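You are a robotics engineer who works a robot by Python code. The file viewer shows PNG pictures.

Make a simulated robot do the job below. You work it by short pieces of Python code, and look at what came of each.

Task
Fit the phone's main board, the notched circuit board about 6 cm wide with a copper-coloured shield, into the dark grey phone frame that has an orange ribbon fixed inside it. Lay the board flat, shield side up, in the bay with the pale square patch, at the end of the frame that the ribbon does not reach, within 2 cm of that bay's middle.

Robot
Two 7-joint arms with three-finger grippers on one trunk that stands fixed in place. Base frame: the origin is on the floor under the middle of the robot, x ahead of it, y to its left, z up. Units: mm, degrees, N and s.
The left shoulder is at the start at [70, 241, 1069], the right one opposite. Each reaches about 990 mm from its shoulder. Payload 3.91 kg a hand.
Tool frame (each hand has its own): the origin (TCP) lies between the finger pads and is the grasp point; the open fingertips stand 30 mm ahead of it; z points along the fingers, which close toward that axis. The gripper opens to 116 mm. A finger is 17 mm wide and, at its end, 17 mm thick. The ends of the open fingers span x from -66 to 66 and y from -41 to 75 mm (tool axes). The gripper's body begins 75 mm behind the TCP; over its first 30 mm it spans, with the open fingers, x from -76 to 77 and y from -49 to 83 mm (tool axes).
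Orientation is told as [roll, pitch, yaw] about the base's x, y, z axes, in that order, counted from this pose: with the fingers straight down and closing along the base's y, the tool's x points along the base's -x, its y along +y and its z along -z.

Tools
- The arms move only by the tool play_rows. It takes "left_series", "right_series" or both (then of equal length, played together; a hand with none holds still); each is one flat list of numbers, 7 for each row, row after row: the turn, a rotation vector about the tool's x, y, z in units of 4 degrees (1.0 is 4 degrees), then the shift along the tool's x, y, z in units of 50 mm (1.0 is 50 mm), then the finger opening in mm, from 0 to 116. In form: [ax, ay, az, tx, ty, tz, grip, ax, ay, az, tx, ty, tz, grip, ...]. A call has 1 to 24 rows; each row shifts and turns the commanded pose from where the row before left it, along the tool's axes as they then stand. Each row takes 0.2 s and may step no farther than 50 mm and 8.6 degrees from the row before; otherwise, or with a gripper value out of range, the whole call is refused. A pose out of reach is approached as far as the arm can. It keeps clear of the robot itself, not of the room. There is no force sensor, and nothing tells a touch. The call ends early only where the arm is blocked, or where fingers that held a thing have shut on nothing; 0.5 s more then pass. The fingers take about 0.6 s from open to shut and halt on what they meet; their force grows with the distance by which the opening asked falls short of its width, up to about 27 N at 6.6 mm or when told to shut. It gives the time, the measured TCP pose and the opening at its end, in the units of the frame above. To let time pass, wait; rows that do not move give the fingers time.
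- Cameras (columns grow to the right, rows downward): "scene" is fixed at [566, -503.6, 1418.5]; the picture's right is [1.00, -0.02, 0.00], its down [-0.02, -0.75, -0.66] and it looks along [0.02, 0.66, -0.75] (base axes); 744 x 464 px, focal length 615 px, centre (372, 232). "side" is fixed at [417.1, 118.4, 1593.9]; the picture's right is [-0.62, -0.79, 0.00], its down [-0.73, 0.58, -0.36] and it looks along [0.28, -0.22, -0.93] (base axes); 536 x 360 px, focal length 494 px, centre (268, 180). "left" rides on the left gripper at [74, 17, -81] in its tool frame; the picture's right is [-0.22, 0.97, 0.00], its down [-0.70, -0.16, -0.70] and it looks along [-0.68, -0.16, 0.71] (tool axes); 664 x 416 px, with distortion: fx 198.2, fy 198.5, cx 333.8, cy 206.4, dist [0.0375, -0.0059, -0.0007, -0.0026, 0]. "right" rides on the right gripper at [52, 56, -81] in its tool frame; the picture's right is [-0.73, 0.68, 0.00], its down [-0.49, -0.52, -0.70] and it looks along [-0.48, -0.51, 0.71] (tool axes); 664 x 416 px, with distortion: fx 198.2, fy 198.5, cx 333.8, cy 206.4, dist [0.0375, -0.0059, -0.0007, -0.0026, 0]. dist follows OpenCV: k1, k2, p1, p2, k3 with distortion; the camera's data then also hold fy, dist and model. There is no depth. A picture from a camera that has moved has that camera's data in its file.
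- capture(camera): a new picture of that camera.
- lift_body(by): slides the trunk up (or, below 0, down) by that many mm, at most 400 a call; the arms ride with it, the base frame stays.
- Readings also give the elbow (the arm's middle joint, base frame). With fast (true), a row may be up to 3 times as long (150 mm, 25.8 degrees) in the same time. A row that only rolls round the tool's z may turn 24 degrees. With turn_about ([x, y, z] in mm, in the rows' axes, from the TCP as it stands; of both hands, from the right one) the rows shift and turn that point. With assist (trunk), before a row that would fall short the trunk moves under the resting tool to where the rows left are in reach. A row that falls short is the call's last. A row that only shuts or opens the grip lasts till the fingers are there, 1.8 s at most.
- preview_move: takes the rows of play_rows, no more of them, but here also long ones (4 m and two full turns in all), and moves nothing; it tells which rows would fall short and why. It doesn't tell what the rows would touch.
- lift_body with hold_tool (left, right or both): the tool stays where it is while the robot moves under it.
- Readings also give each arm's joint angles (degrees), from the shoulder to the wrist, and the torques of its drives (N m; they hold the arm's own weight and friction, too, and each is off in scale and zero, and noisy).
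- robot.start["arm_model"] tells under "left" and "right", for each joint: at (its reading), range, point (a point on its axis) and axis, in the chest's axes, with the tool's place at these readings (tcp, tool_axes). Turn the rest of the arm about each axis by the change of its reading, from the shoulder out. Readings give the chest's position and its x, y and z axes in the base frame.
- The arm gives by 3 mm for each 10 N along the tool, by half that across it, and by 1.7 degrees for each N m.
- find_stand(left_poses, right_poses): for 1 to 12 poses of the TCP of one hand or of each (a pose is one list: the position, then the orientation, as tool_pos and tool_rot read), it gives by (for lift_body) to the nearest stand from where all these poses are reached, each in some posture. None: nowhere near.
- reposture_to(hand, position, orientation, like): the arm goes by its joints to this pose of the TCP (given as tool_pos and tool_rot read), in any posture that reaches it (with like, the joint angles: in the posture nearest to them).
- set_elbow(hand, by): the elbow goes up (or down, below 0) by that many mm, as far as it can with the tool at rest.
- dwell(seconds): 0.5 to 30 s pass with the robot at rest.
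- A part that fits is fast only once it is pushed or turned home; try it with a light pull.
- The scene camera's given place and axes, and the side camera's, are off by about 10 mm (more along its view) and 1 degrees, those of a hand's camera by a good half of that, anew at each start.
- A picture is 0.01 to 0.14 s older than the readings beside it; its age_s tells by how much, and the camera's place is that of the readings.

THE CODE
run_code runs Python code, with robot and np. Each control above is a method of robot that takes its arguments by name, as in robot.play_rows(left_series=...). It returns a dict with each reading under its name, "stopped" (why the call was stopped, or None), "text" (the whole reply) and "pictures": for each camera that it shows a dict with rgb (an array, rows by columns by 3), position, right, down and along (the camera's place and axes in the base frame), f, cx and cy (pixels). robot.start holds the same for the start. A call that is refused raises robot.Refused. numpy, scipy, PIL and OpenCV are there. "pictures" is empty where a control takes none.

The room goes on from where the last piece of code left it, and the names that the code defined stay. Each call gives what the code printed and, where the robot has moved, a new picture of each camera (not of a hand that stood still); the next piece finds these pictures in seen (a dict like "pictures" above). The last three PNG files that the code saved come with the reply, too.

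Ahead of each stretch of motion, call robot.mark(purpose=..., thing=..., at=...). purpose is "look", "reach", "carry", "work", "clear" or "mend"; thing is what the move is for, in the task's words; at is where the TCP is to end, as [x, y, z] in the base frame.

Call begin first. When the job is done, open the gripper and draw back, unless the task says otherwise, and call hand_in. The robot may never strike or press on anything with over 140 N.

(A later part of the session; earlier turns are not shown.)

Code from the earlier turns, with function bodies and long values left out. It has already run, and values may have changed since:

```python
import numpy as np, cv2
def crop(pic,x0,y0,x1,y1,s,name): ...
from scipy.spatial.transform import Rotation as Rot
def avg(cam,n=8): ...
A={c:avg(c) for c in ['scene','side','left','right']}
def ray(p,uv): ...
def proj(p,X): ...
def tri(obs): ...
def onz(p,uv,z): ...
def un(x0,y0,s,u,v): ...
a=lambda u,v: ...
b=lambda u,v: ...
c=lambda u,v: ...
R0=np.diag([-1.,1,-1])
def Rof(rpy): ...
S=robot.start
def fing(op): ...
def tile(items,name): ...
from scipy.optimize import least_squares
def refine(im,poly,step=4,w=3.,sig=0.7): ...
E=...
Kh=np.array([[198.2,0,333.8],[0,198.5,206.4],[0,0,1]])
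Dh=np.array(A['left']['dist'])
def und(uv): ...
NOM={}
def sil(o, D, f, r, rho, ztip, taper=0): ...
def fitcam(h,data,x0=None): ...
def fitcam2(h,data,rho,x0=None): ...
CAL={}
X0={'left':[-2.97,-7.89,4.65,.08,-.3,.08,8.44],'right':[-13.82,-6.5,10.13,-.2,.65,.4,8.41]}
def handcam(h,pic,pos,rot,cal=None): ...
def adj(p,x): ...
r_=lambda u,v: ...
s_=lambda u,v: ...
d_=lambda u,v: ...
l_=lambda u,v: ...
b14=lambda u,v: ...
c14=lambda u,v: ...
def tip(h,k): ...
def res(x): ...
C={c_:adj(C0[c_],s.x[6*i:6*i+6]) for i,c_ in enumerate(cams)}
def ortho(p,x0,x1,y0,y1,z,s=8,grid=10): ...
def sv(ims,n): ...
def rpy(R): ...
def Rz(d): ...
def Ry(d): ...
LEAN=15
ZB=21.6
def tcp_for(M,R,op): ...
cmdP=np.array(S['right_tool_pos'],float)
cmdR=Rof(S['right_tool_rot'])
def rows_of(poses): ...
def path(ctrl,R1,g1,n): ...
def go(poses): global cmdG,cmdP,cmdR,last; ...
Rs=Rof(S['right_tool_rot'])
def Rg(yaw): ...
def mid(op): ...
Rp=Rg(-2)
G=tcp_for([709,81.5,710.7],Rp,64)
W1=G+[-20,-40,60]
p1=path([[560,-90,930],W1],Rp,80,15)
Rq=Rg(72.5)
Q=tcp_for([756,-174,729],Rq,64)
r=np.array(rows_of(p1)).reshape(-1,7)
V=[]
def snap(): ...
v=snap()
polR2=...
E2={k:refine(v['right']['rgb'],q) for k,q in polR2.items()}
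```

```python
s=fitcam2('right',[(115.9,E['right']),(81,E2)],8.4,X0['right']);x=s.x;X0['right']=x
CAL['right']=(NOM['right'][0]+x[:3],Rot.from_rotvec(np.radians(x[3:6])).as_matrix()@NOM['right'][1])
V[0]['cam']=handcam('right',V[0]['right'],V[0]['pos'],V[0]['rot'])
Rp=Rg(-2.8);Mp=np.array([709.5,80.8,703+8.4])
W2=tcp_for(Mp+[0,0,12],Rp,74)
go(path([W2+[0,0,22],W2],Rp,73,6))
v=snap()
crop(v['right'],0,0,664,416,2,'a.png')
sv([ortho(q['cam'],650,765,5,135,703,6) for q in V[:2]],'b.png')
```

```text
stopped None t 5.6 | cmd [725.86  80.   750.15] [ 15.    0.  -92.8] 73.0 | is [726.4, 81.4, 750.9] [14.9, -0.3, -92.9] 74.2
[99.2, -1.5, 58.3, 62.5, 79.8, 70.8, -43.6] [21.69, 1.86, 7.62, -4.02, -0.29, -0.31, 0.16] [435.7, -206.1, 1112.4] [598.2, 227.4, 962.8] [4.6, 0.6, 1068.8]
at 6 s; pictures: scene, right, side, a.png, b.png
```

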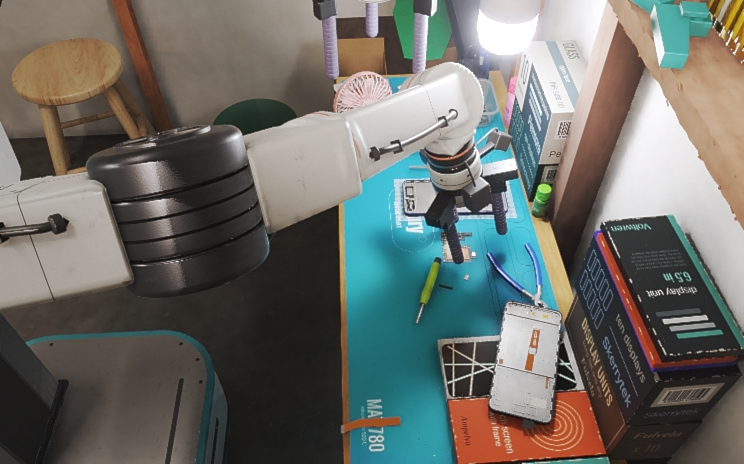

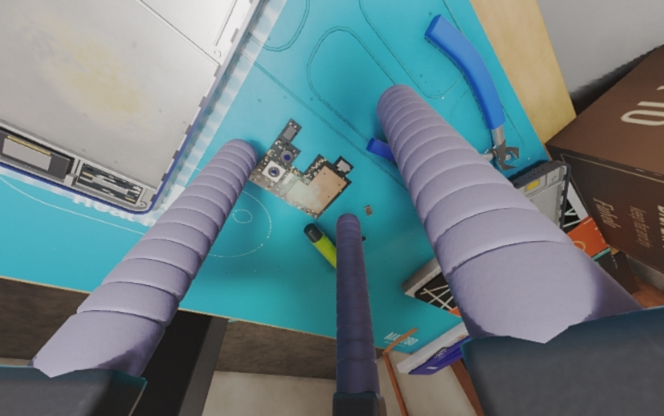

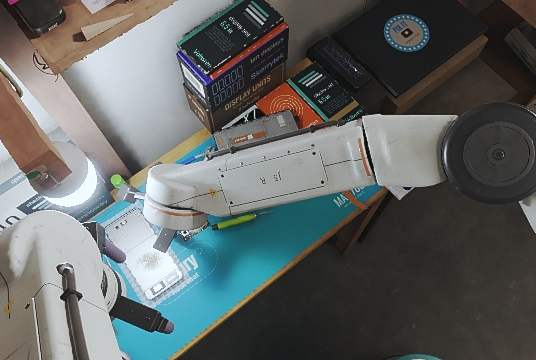

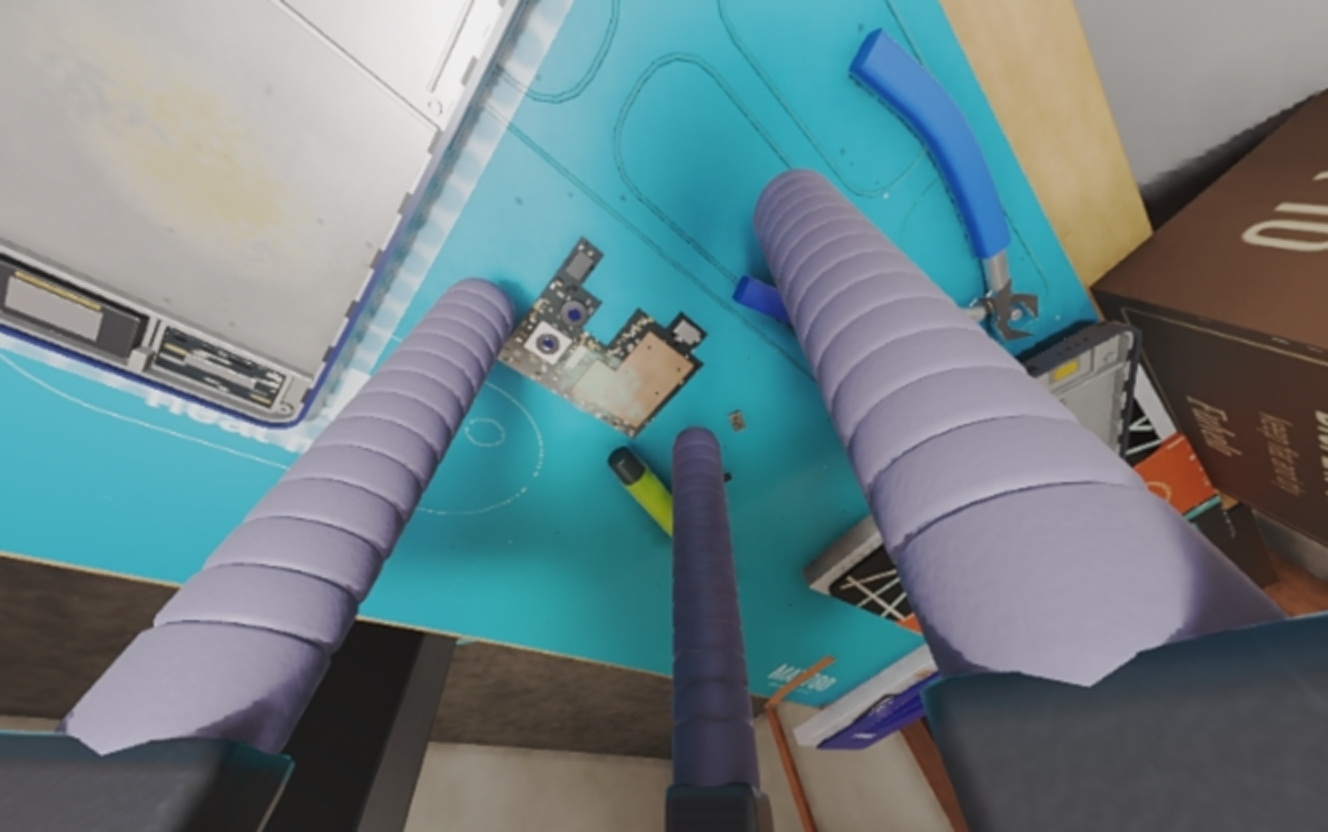

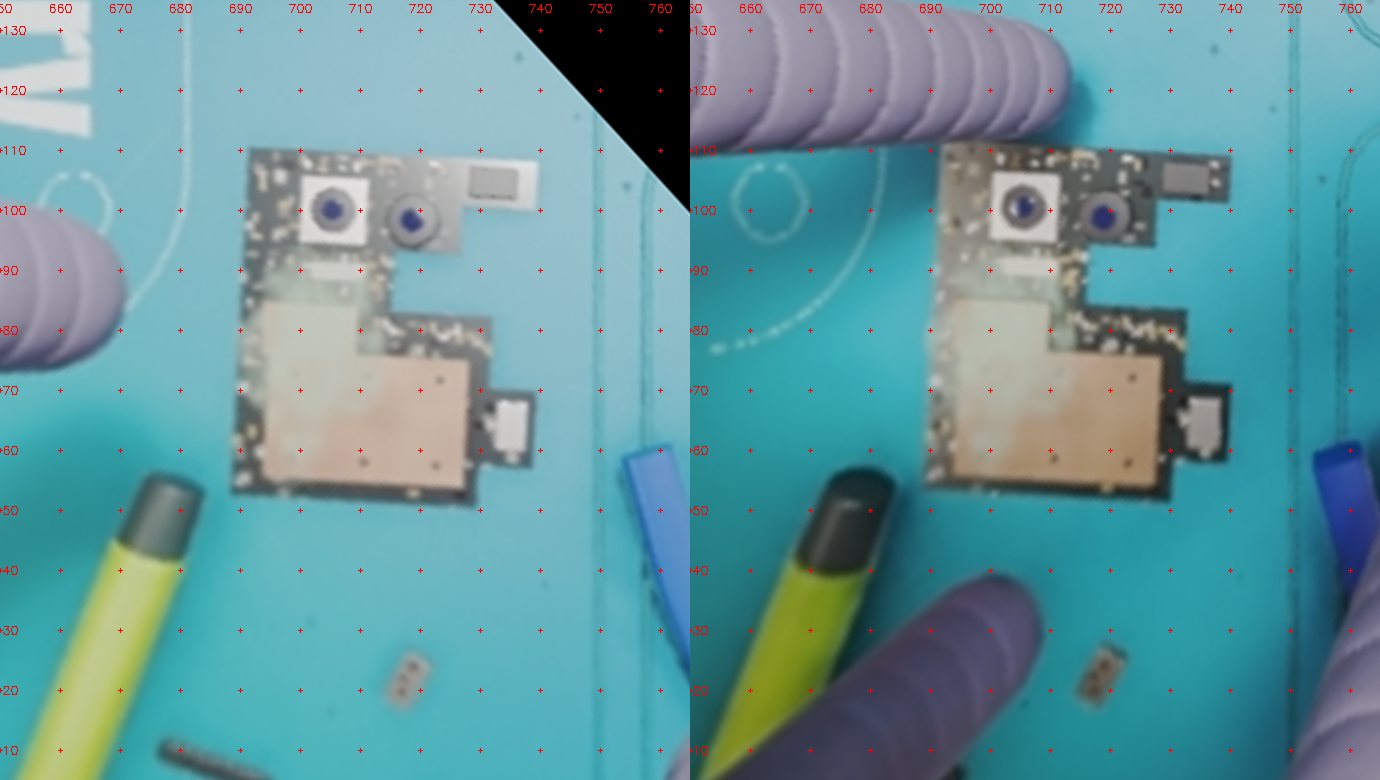

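```python
def balls(v): return np.array([v['pos']+Rof(v['rot'])@np.r_[f,ZB] for f in fing(v['op'])])
print(balls(v))
Rc_=Rp@(Rof(v['rot']).T@Rp)   # take out the small standing angle error
Mp=np.array([707.0,81.7,701.8+8.4])
T=tcp_for(Mp,Rp,74.2)-(v['pos']-cmdP);print(T-cmdP)
go(path([T],Rc_,73,4))
v=snap();print(balls(v))
crop(v['right'],200,90,420,260,5,'a.png')
sv([ortho(q['cam'],650,765,5,135,703,6) for q in V[1:3]],'b.png')
```

```text
[[775.95  78.84 741.75]
 [707.94  42.65 724.37]
 [711.93 121.53 723.96]]
[ -2.99  -0.5  -13.93]
stopped None t 6.6 | cmd [722.88  79.5  736.22] [ 15.1   0.3 -92.7] 73.0 | is [722.5, 78.2, 737.7] [15.0, 0.2, -92.7] 73.7
[98.2, -1.1, 58.2, 63.2, 79.1, 69.4, -42.3] [19.17, 0.75, 6.17, -3.32, -0.12, -0.06, 0.23] [434.7, -205.1, 1105.4] [598.2, 227.3, 963.0] [4.5, 0.4, 1068.9]
[[771.84  75.9  728.57]
 [704.36  39.83 710.83]
 [708.06 118.29 711.1 ]]
at 7 s; pictures: scene, right, side, a.png, b.png
```

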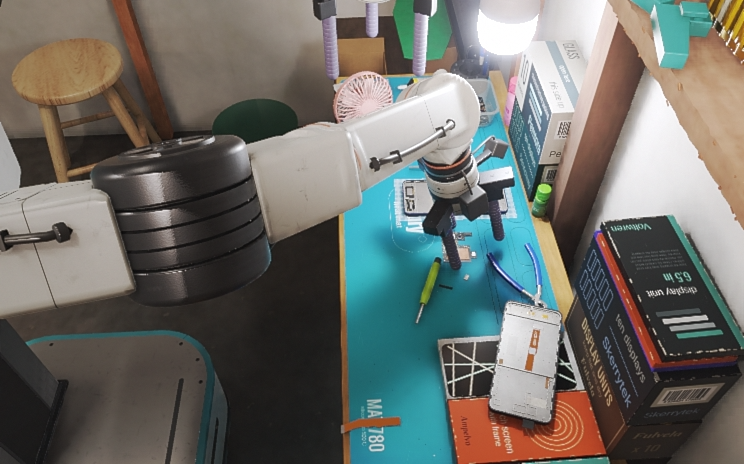

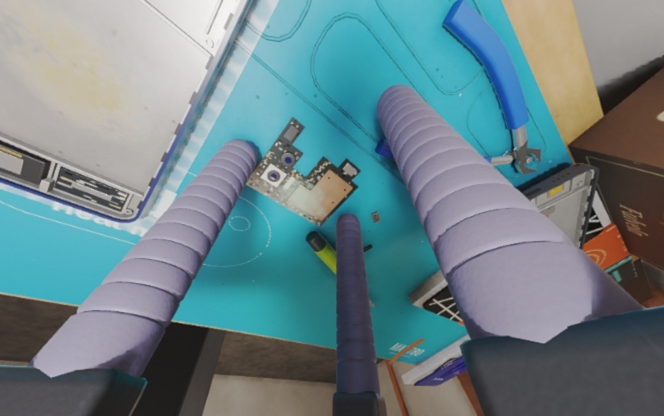

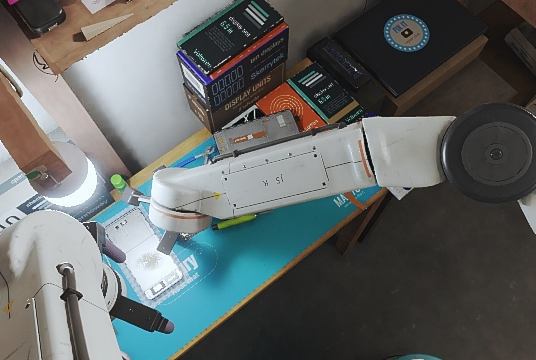

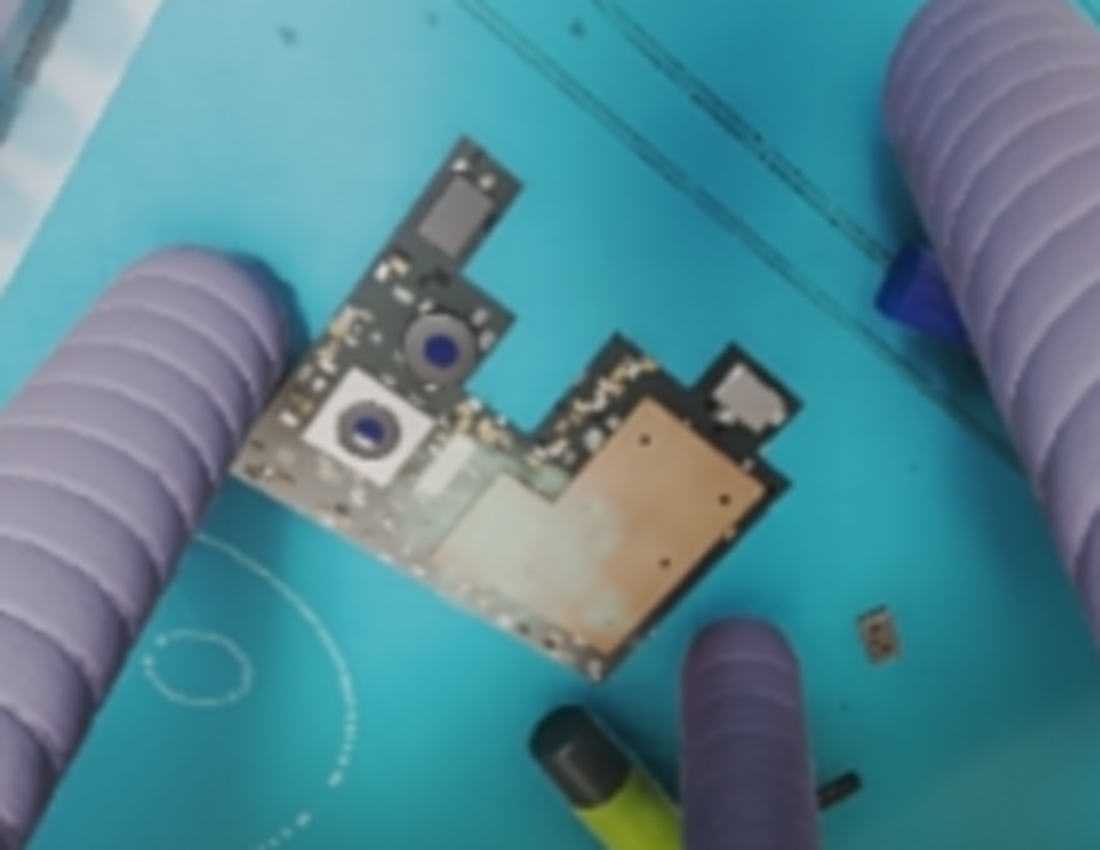

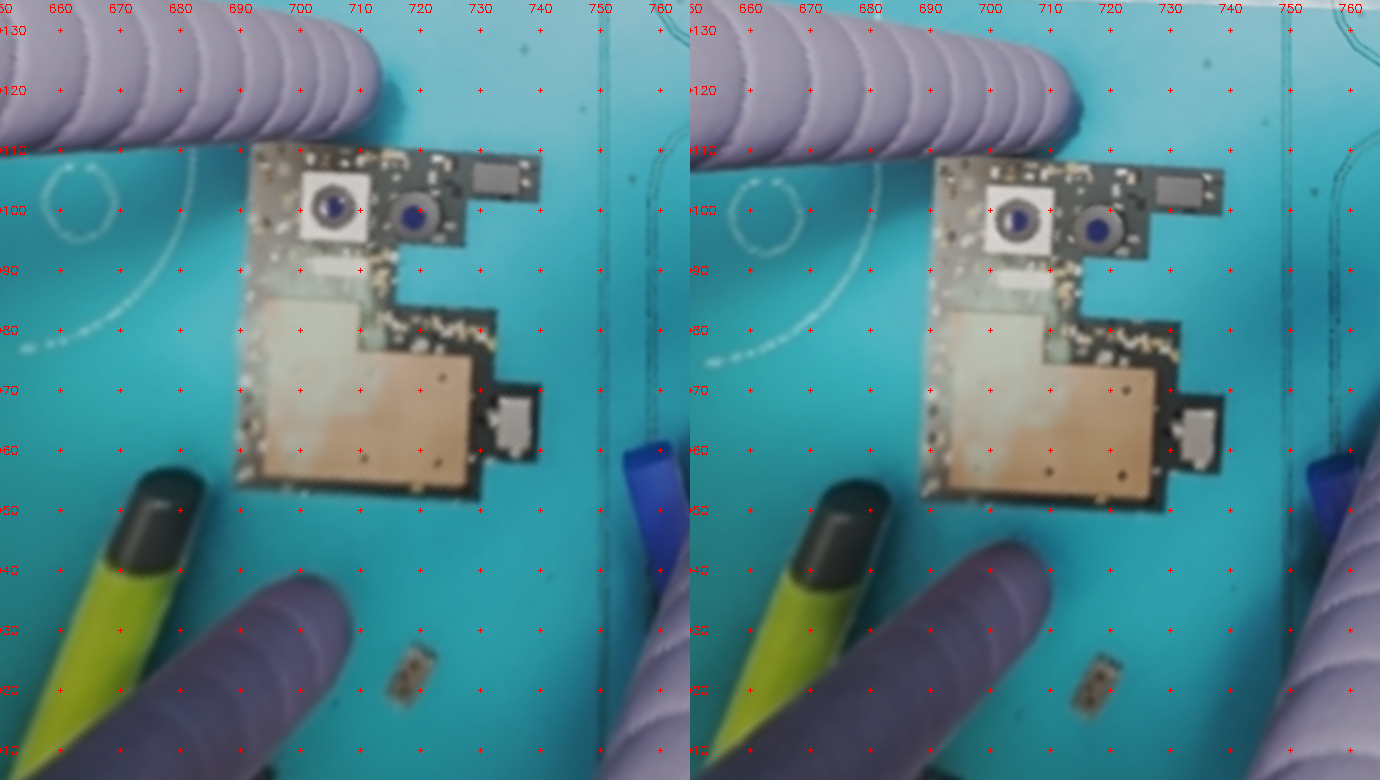

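```python
p0=cmdP.copy()
go([(p0+[0,0,-.35],cmdR,68),(p0+[0,0,-.7],cmdR,63),(p0+[0,0,-1.05],cmdR,57),(p0+[0,0,-1.05],cmdR,57)])
v=snap();print(balls(v))
crop(v['right'],200,90,420,260,5,'a.png')
sv([ortho(q['cam'],650,765,5,135,703,6) for q in V[2:4]],'b.png')
```

```text
stopped None t 8.2 | cmd [722.88  79.5  735.17] [ 15.1   0.3 -92.7] 57 | is [721.7, 79.4, 740.3] [14.8, 0.1, -92.8] 57.6
[98.1, -1.1, 58.2, 63.0, 79.4, 69.6, -42.7] [18.44, 0.11, 6.32, -3.88, -0.23, -0.75, 0.1] [438.8, -207.6, 1103.1] [597.9, 227.1, 963.0] [4.4, 0.2, 1069.2]
[[763.23  77.39 728.94]
 [707.63  47.79 714.6 ]
 [710.78 112.32 714.71]]
at 8 s; pictures: scene, right, side, a.png, b.png
```

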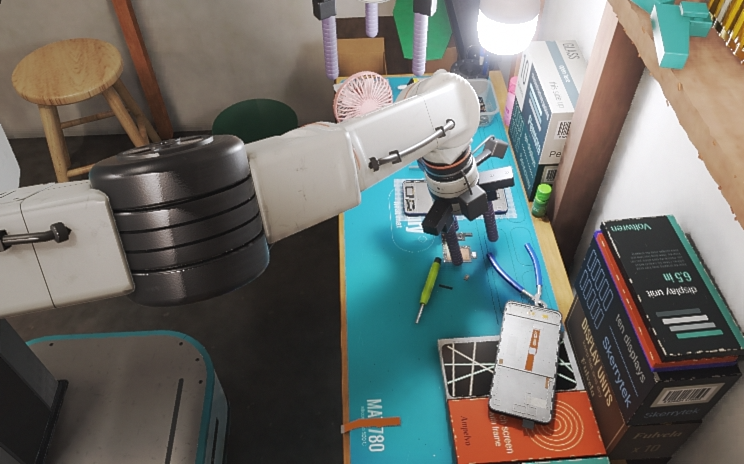

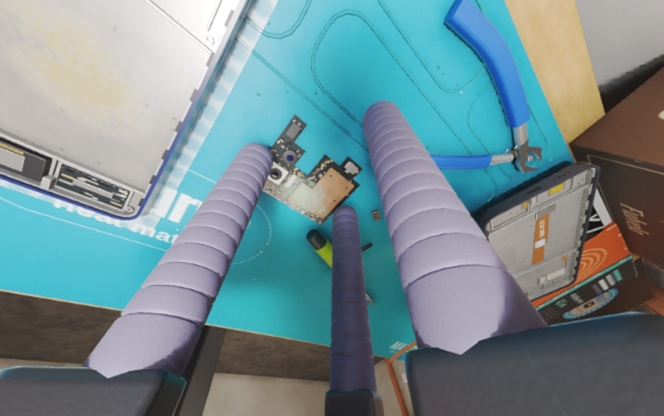

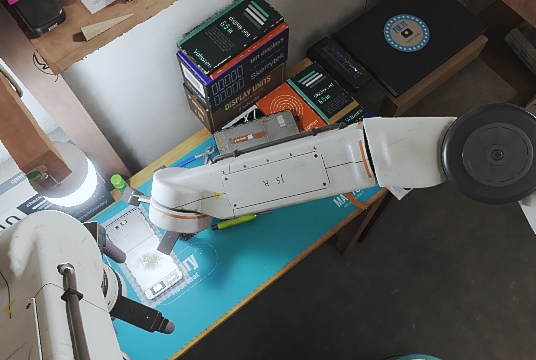

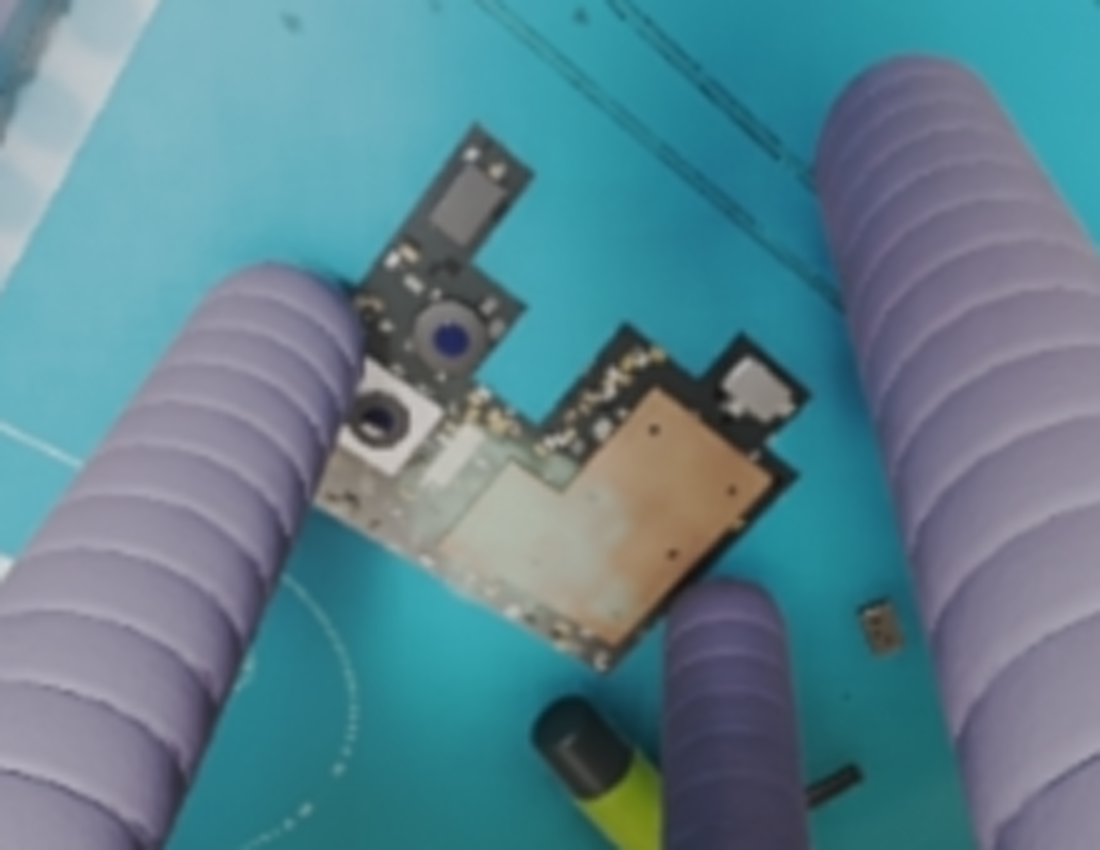

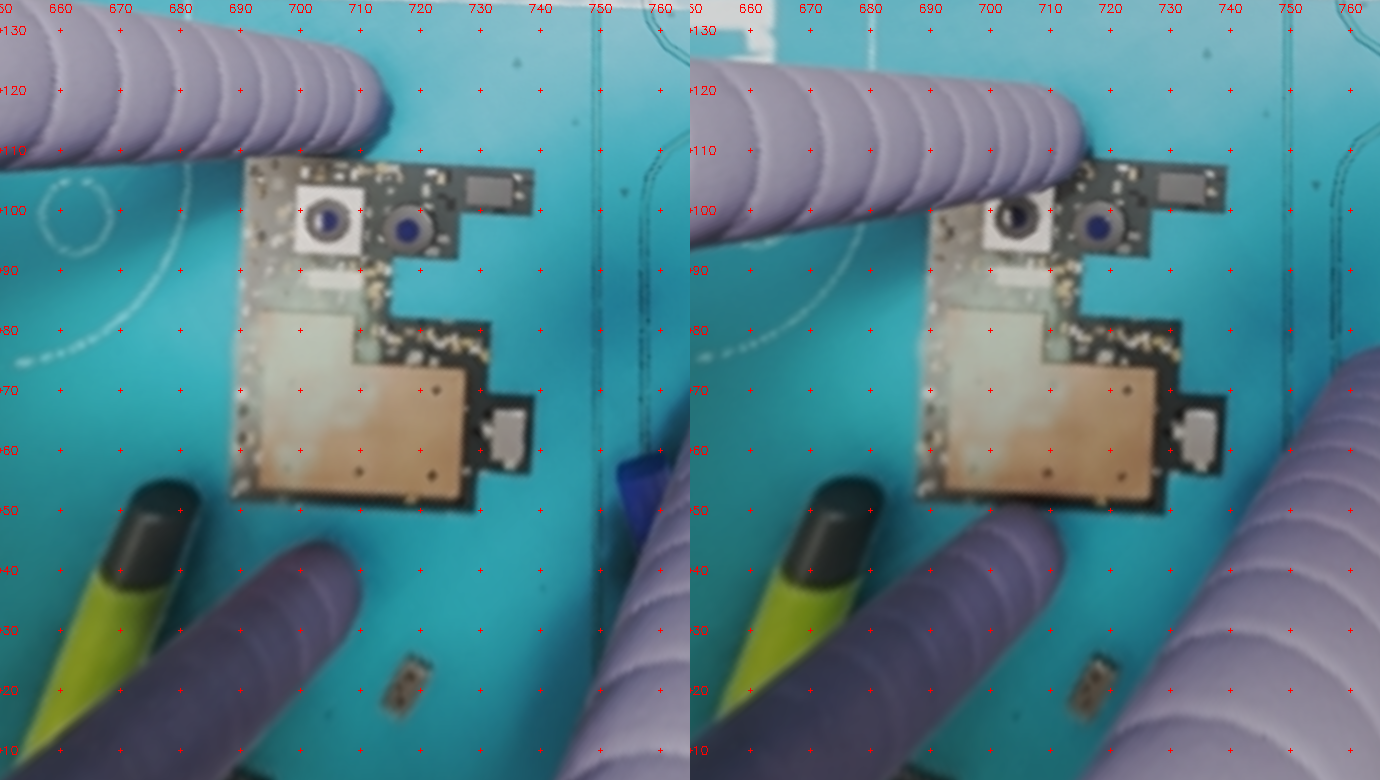

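```python
def gray(p): return cv2.cvtColor(p['rgb'],cv2.COLOR_RGB2GRAY)
def fmask(op):
    m=np.zeros((416,664),np.uint8);o,Rc=CAL['right']
    for f in fing(op):
        X=np.array([[f[0]+10*np.cos(t),f[1]+10*np.sin(t),z] for t in np.linspace(0,6.28,24) for z in np.linspace(-52,30,10)]);c=(X-o)@Rc
        uv=cv2.projectPoints(c,np.zeros(3),np.zeros(3),Kh,Dh)[0][:,0];cv2.fillConvexPoly(m,cv2.convexHull(uv.astype(np.int32)),255)
    m[315:]=255;return cv2.dilate(m,np.ones((13,13),np.uint8))
def hp(p):
    g=p['rgb'].astype(np.float32);g=g[...,0]*.5+g[...,1]*.5;return np.clip(128+2*(g-cv2.GaussianBlur(g,(0,0),4)),0,255).astype(np.uint8)
def track(v0,v1,extra=None):
    m=255-np.maximum(fmask(v0['op']),fmask(v1['op']))
    if extra is not None: m=m&extra
    p=cv2.goodFeaturesToTrack(hp(v0['right']),400,.004,5,mask=m)
    q,st,_=cv2.calcOpticalFlowPyrLK(hp(v0['right']),hp(v1['right']),p,None,winSize=(13,13),maxLevel=2)
    b_,st2,_=cv2.calcOpticalFlowPyrLK(hp(v1['right']),hp(v0['right']),q,None,winSize=(13,13),maxLevel=2)
    k=(st[:,0]>0)&(np.linalg.norm(b_-p,axis=2)[:,0]<.15);return p[k,0],q[k,0]
def relpose(cam0,p,q,z):
    X=np.array([onz(cam0,u,z) for u in p])
    s=least_squares(lambda x:(proj(adj(cam0,x),X)-q).ravel(),np.zeros(6),loss='cauchy',f_scale=.2)
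    return adj(cam0,s.x),s.x,np.median(abs(s.fun)),len(p)
def tool_of(cam):
    o,Rc=CAL['right'];R=np.c_[cam['right'],cam['down'],cam['along']]@Rc.T;return cam['position']-R@o,R
def balls_c(cam,op):
    T,R=tool_of(cam);return np.array([T+R@np.r_[f,ZB] for f in fing(op)])
p,q=track(V[2],V[3]);X=np.array([onz(V[2]['cam'],u,703) for u in p])
brd=(X[:,0]>686)&(X[:,0]<742)&(X[:,1]>47)&(X[:,1]<112);near=(X[:,0]>560)&(X[:,0]<830)&(X[:,1]>-60)&(X[:,1]<260)
c3,x,e,n=relpose(V[2]['cam'],p[~brd&near],q[~brd&near],703);print(x,e,n);print(balls_c(c3,57.6))
c3b,x,e,n=relpose(V[2]['cam'],p[brd],q[brd],704.5);print(x,e,n);print(balls_c(c3b,57.6))
for i in range(4):
    r=robot.capture(camera='right');print({k:r[k] for k in r if k.startswith('right_') and 'elbow' not in k})
```

```text
[-0.65 -0.3   0.52 -0.01  0.21 -0.  ] 0.06903377933811328 177
[[763.08  75.96 726.98]
 [707.52  46.29 712.6 ]
 [710.57 110.82 712.8 ]]
[-1.55  0.24  0.76  0.1   0.02  0.2 ] 0.04943688114767042 59
[[762.62  76.71 727.19]
 [707.22  46.87 712.56]
 [710.04 111.41 712.9 ]]
{}
{}
{}
{}
at 8 s; pictures: none, as the robot has not moved
```

```python
def outline(op,k):
    o,Rc=CAL['right'];f=fing(op)[k]
    m=np.zeros((416*4,664*4),np.uint8)
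    for z in np.arange(-35,ZB+.01,(ZB+35)/60):
        u=np.random.RandomState(0).randn(1500,3);u/=np.linalg.norm(u,axis=1)[:,None]
        uv=cv2.projectPoints((np.r_[f,z]+8.42*u-o)@Rc,np.zeros(3),np.zeros(3),Kh,Dh)[0][:,0]
        cv2.fillConvexPoly(m,cv2.convexHull((uv*4).round().astype(np.int32)),255)
    cc=max(cv2.findContours(m,cv2.RETR_EXTERNAL,cv2.CHAIN_APPROX_NONE)[0],key=len)[:,0]/4
    tp=cv2.projectPoints(((np.r_[f,ZB]-o)@Rc)[None],np.zeros(3),np.zeros(3),Kh,Dh)[0][0,0]
    d=np.linalg.norm(cc-tp,axis=1);cc=np.roll(cc,-d.argmax(),0);d=np.roll(d,-d.argmax());return cc[d<.6*d.max()][::14]
def true_op(v):
    o,Rc=CAL['right'];out=[]
    for k in range(3):
        D=und(refine(v['right']['rgb'],outline(v['op'],k),step=9,w=2))@Rc.T
        s=least_squares(lambda x:sil(o,D,fing(x[0])[k],8.43,8.4,x[1]),[v['op'],30],loss='soft_l1',f_scale=.2);out.append(s.x)
    return np.array(out).T
for q in V: print(q['op'],true_op(q).ravel())
def feat(im):
    g=im[...,0].astype(np.float32);g=cv2.GaussianBlur(g,(0,0),2.0)-cv2.GaussianBlur(g,(0,0),7);return np.tanh(g/8)
box=(610,800,-20,150)
for cn in ['scene','side']:
  ref=ortho(C[cn],*box,702.5,3,0)
  for i in (0,1,2):
    im=ortho(V[i]['cam'],*box,703,3,0)
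    mk=ortho(dict(V[i]['cam'],rgb=255-fmask(V[i]['op'])),*box,703,3,0)
    teal=lambda I:(I[...,2].astype(int)-I[...,0]>-10)&(I[...,1]>120)&(abs(I[...,2].astype(int)-I[...,1])<35)
    mk=((mk>250)&teal(im)).astype(np.uint8)
    mk[(150-116)*3:(150-46)*3,(684-610)*3:(744-610)*3]=0;mk[:(150-132)*3]=0;mk[(150-32)*3:(150-12)*3,(710-610)*3:(726-610)*3]=0
    mk=cv2.erode(mk,np.ones((15,15),np.uint8))
    W=np.eye(2,3,dtype=np.float32)
    try:
        cc,W=cv2.findTransformECC(feat(ref),feat(im),W,cv2.MOTION_TRANSLATION,(3,200,1e-6),mk,9)
        cc,W=cv2.findTransformECC(feat(ref),feat(im),W,cv2.MOTION_AFFINE,(3,200,1e-6),mk,1)
        h=V[i]['cam']['position'][2]-703;print(cn,i,round(cc,2),W.ravel().round(4).tolist(),'mat z',[703+h*(1-1/W[k,k]) for k in (0,1)])
    except Exception as e: print(cn,i,'fail')
```

```text
81.0 [80.98 79.83 81.14 29.79 29.39 30.06]
74.2 [74.   72.84 73.95 29.47 29.35 30.1 ]
73.7 [73.86 72.49 73.92 29.48 29.25 30.11]
57.6 [57.81 56.69 57.86 29.52 29.54 30.12]
scene 0 0.74 [0.9955999851226807, -0.0027000000700354576, 3.0130999088287354, 0.06780000030994415, 0.9745000004768372, -1.257200002670288] mat z [np.float64(702.2250473132535), np.float64(698.439257924091)]
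scene 1 0.72 [0.9980000257492065, 0.0012000000569969416, 4.259300231933594, -0.0034000000450760126, 0.9772999882698059, 4.621699810028076] mat z [np.float64(702.7482727792238), np.float64(700.027933182834)]
scene 2 0.72 [0.9871000051498413, -0.00559999980032444, 5.413099765777588, -0.0026000000070780516, 0.9818000197410583, 10.296799659729004] mat z [np.float64(701.4877672787352), np.float64(700.8597669895307)]
side 0 0.72 [0.9998999834060669, -0.006399999838322401, 1.0709999799728394, 0.04969999939203262, 0.9316999912261963, 3.1364998817443848] mat z [np.float64(702.9806605317254), np.float64(690.1942742805943)]
side 1 0.72 [0.9959999918937683, -0.0005000000237487257, 4.531599998474121, -0.000699999975040555, 0.9783999919891357, 3.2399001121520996] mat z [np.float64(702.4862242385445), np.float64(700.167255733303)]
side 2 0.73 [0.9866999983787537, -0.002199999988079071, 4.362100124359131, -0.0032999999821186066, 0.9747999906539917, 11.121899604797363] mat z [np.float64(701.4408410832157), np.float64(700.0212927510516)]
at 8 s; pictures: none, as the robot has not moved
```

```python
V[3]['camv']=c3;V[2]['camv']=V[2]['cam']
T=cmdP+[0,0,9]
robot.mark(purpose='carry',thing="the phone's main board",at=T.tolist())
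go(path([T],cmdR,57,3))
v=snap()
def assess(v,ref=None,show=True):
    ref=ref or V[2]
    p,q=track(ref,v);X=np.array([onz(ref['camv'],u,703) for u in p])
    brd=(X[:,0]>686)&(X[:,0]<742)&(X[:,1]>47)&(X[:,1]<112);near=(X[:,0]>560)&(X[:,0]<830)&(X[:,1]>-60)&(X[:,1]<260)
    zz=np.where((X[:,1]>140),709,np.where(brd,704.3,702.6))
    def rp(k):
        XX=np.array([onz(ref['camv'],u,z) for u,z in zip(p[k],zz[k])])
        s=least_squares(lambda x:(proj(adj(ref['camv'],x),XX)-q[k]).ravel(),np.zeros(6),loss='soft_l1',f_scale=.5)
        s=least_squares(lambda x:(proj(adj(ref['camv'],x),XX)-q[k]).ravel(),s.x,loss='cauchy',f_scale=.2)
        return adj(ref['camv'],s.x),s.x,round(np.median(abs(s.fun)),3),int(k.sum())
    cm,x,e,n=rp(~brd&near);v['camv']=cm;print('vs mat',x,e,n,'tcp',tool_of(cm)[0],'tcp-cmd',tool_of(cm)[0]-cmdP);print(balls_c(cm,v['op'])[1:])
    cb,x,e,n=rp(brd);v['camb']=cb;print('vs board',x,e,n);print(balls_c(cb,v['op'])[1:])
    if show: crop(v['right'],200,90,420,260,5,'a.png')
assess(V[3],show=False);assess(v);print(true_op(v))
```

```text
stopped None t 9.3 | cmd [722.88  79.5  744.17] [ 15.1   0.3 -92.7] 57.0 | is [722.4, 79.5, 745.1] [15.1, 0.2, -92.8] 57.0
[98.8, -0.9, 58.4, 63.6, 79.3, 69.8, -42.5] [21.22, 1.8, 7.59, -3.86, -0.26, -0.23, 0.15] [436.3, -207.5, 1109.0] [598.3, 227.4, 962.9] [5.7, 2.0, 1069.1]
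vs mat [-0.64 -0.28  0.5  -0.02  0.21 -0.01] 0.071 177 tcp [721.55  77.9  738.33] tcp-cmd [-1.32 -1.6  -5.84]
[[707.53  46.3  712.59]
 [710.58 110.83 712.78]]
vs board [-1.55  0.24  0.77  0.1   0.02  0.2 ] 0.049 59
[[707.22  46.87 712.57]
 [710.04 111.41 712.9 ]]
vs mat [-0.12  0.95  6.6  -0.25  0.05  0.02] 0.15 93 tcp [722.32  78.79 744.49] tcp-cmd [-0.56 -0.71  0.32]
[[708.54  47.33 718.87]
 [711.53 111.34 718.81]]
vs board [-1.05  1.07  6.84 -0.01 -0.13  0.22] 0.078 58
[[708.18  47.75 718.68]
 [710.95 111.78 718.91]]
[[57.3  56.77 57.43]
 [29.48 29.67 29.92]]
at 9 s; pictures: scene, right, side, a.png
```

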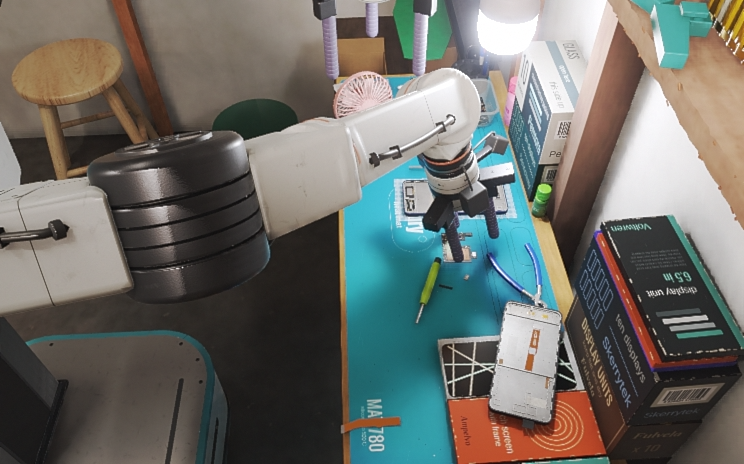

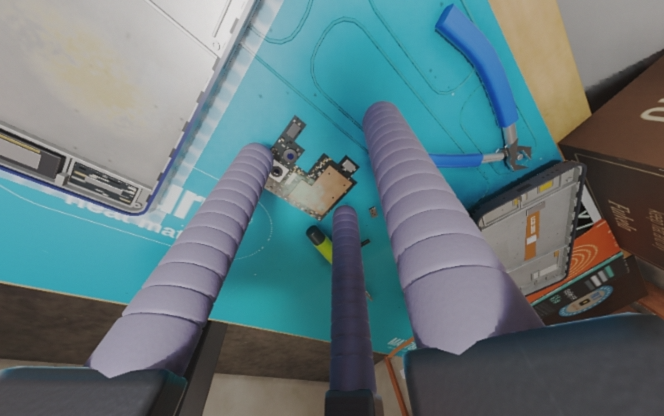

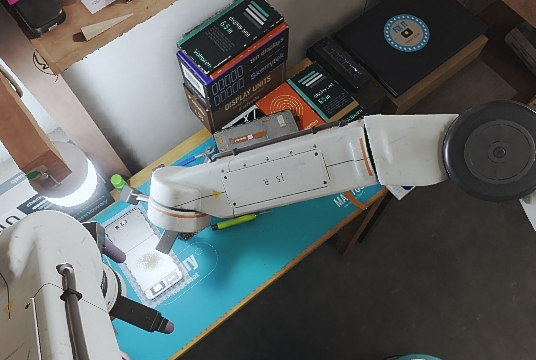

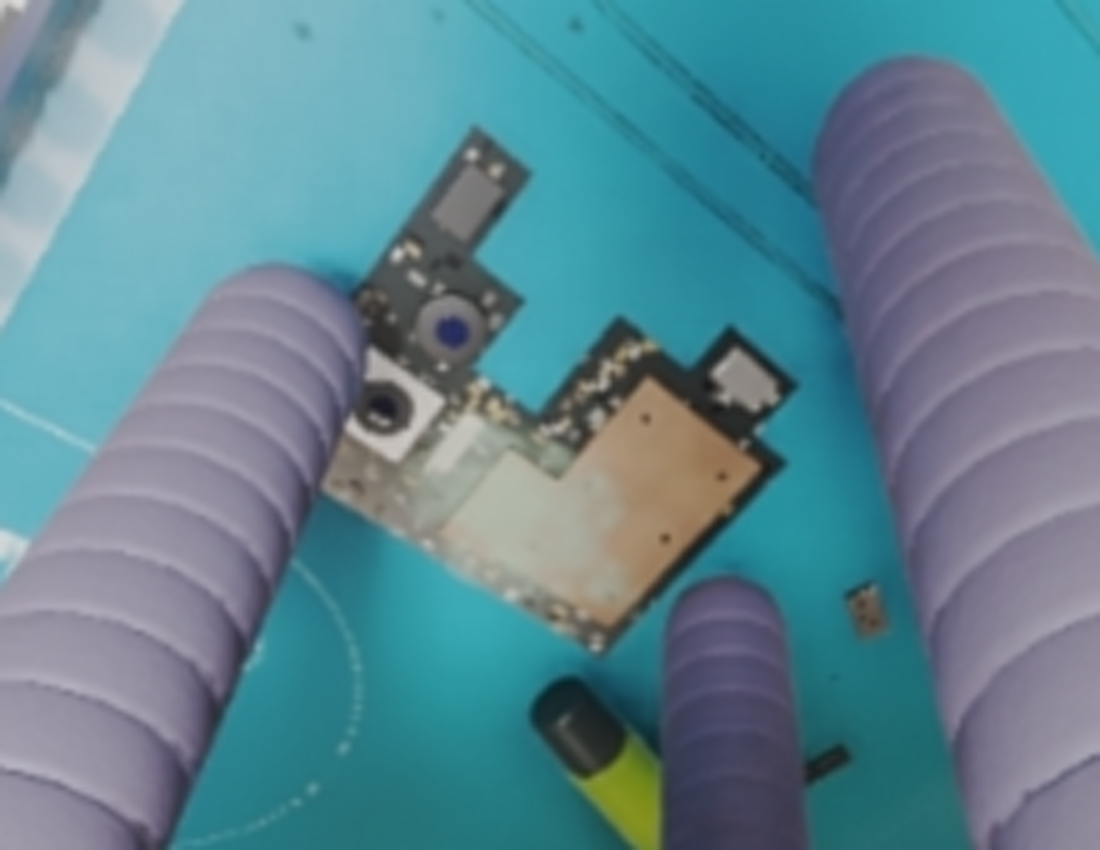

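```python
box=(610,850,-130,190)
sv([ortho(C['scene'],*box,702.5,3,20),ortho(V[2]['cam'],*box,702.5,3,20)],'a.png')
sv([ortho(C['side'],*box,702.5,3,20),ortho(V[0]['cam'],*box,702.5,3,20)],'b.png')
tile([(V[i]['scene'],432,225,482,280,9) for i in (2,3,4)],'c.png')
```

```text
at 9 s; pictures: a.png, b.png, c.png
```

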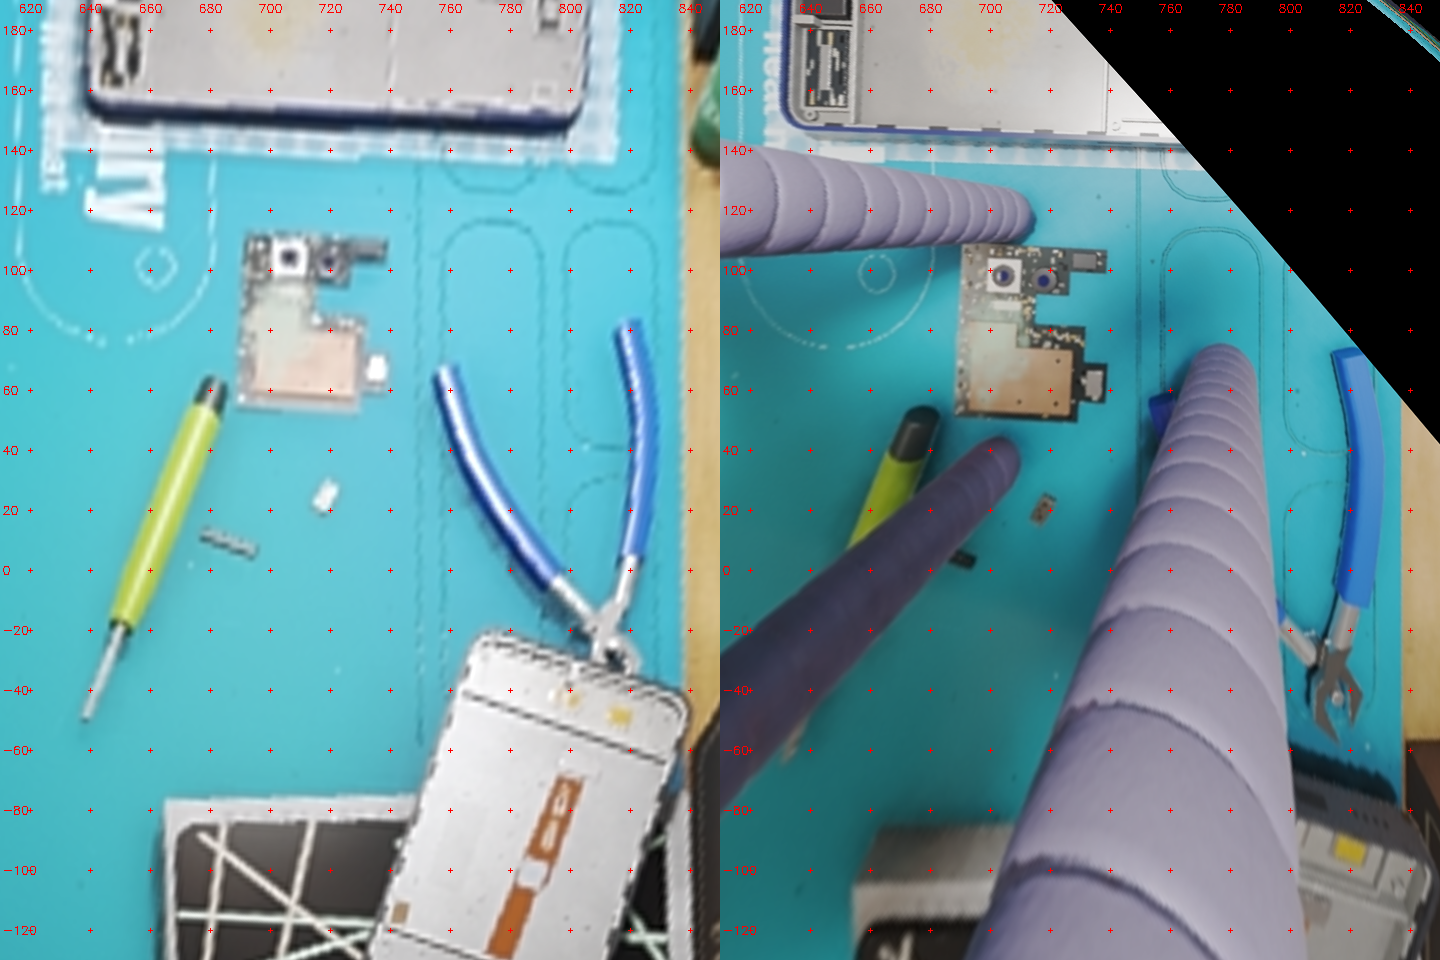

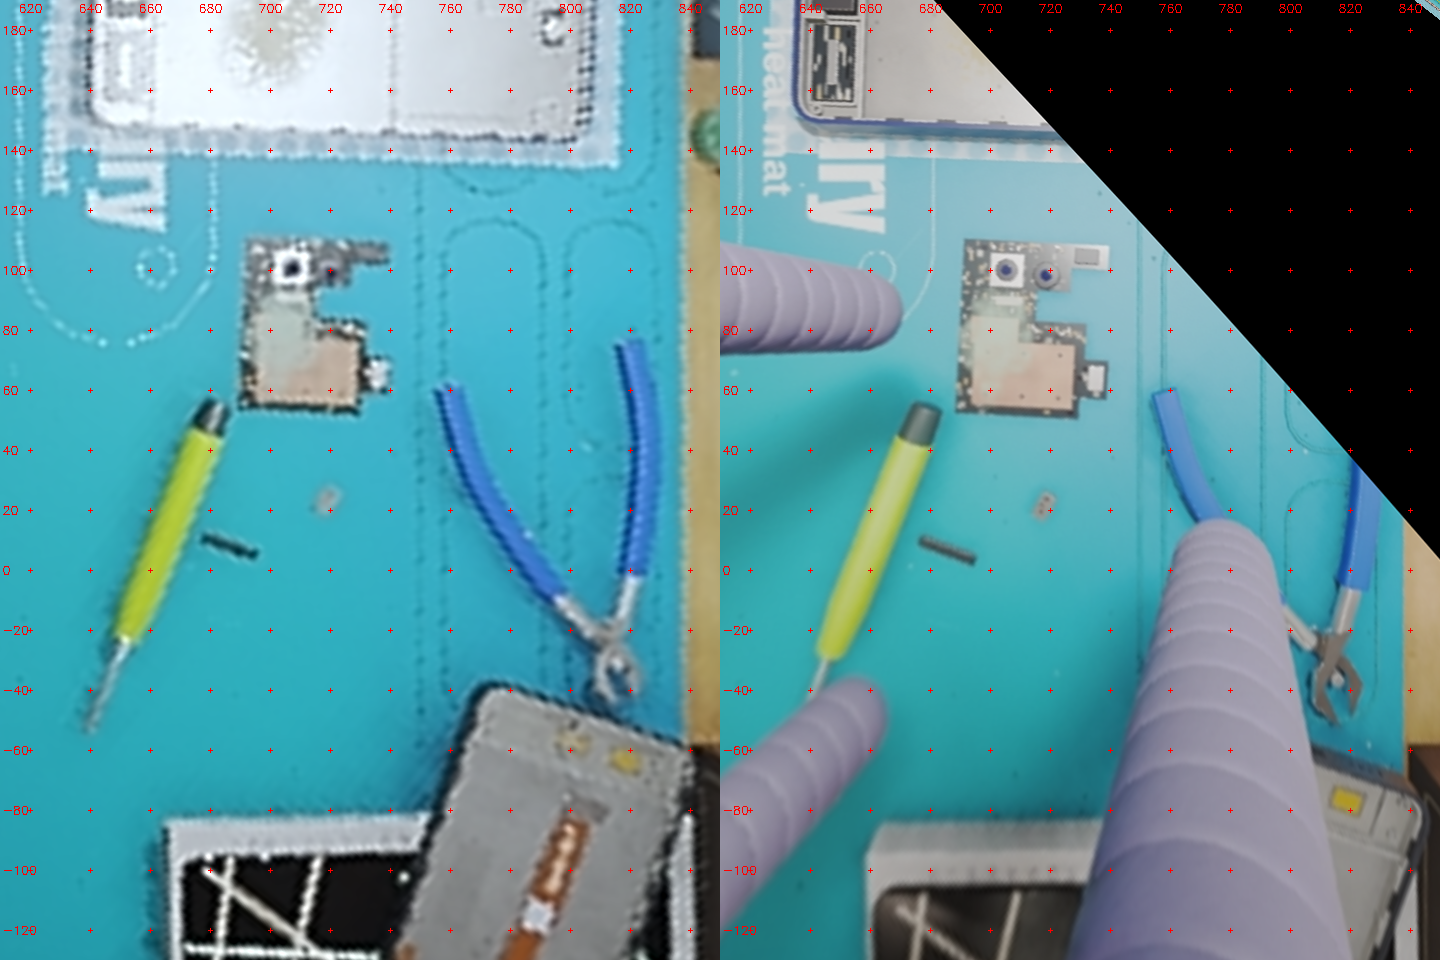

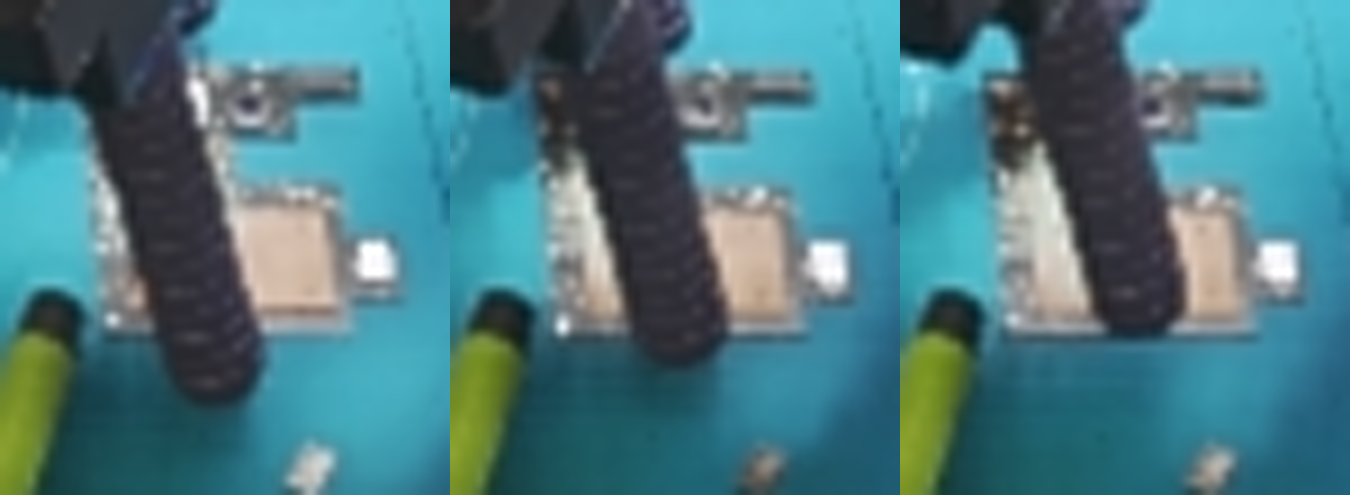

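```python
base=cmdP.copy()
T=np.array([base[0]+0.3,base[1]-0.2,737.4-11])
robot.mark(purpose='mend',thing="the phone's main board",at=[float(T[0]),float(T[1]),737.])
P_=lambda z:np.array([T[0],T[1],z])
go([(P_(743.5),cmdR,70),(P_(741.5),cmdR,70),(P_(738),cmdR,70),(P_(734),cmdR,70),(P_(730),cmdR,70),(T,cmdR,70)])
v=snap();assess(v);print(true_op(v))
```

```text
stopped None t 10.9 | cmd [723.18  79.3  726.4 ] [ 15.1   0.3 -92.7] 70 | is [723.7, 78.4, 737.3] [14.8, 0.0, -92.8] 70.4
[97.8, -1.4, 58.2, 62.3, 79.3, 69.7, -43.0] [12.37, -0.91, 3.27, -1.66, 0.19, -0.56, 0.18] [439.3, -203.5, 1101.6] [595.4, 226.5, 964.2] [2.2, 0.5, 1069.6]
vs mat [-0.14 -0.47 -0.69 -0.19  0.11 -0.02] 0.074 178 tcp [722.19  77.48 737.19] tcp-cmd [-0.99 -1.81 10.79]
[[704.84  40.42 710.7 ]
 [708.44 116.03 710.71]]
vs board [-0.96 -0.08 -0.34 -0.04 -0.05  0.12] 0.037 77
[[704.52  40.96 710.72]
 [707.92 116.57 710.94]]
[[70.3  69.64 70.33]
 [29.49 29.84 30.24]]
at 11 s; pictures: scene, right, side, a.png
```

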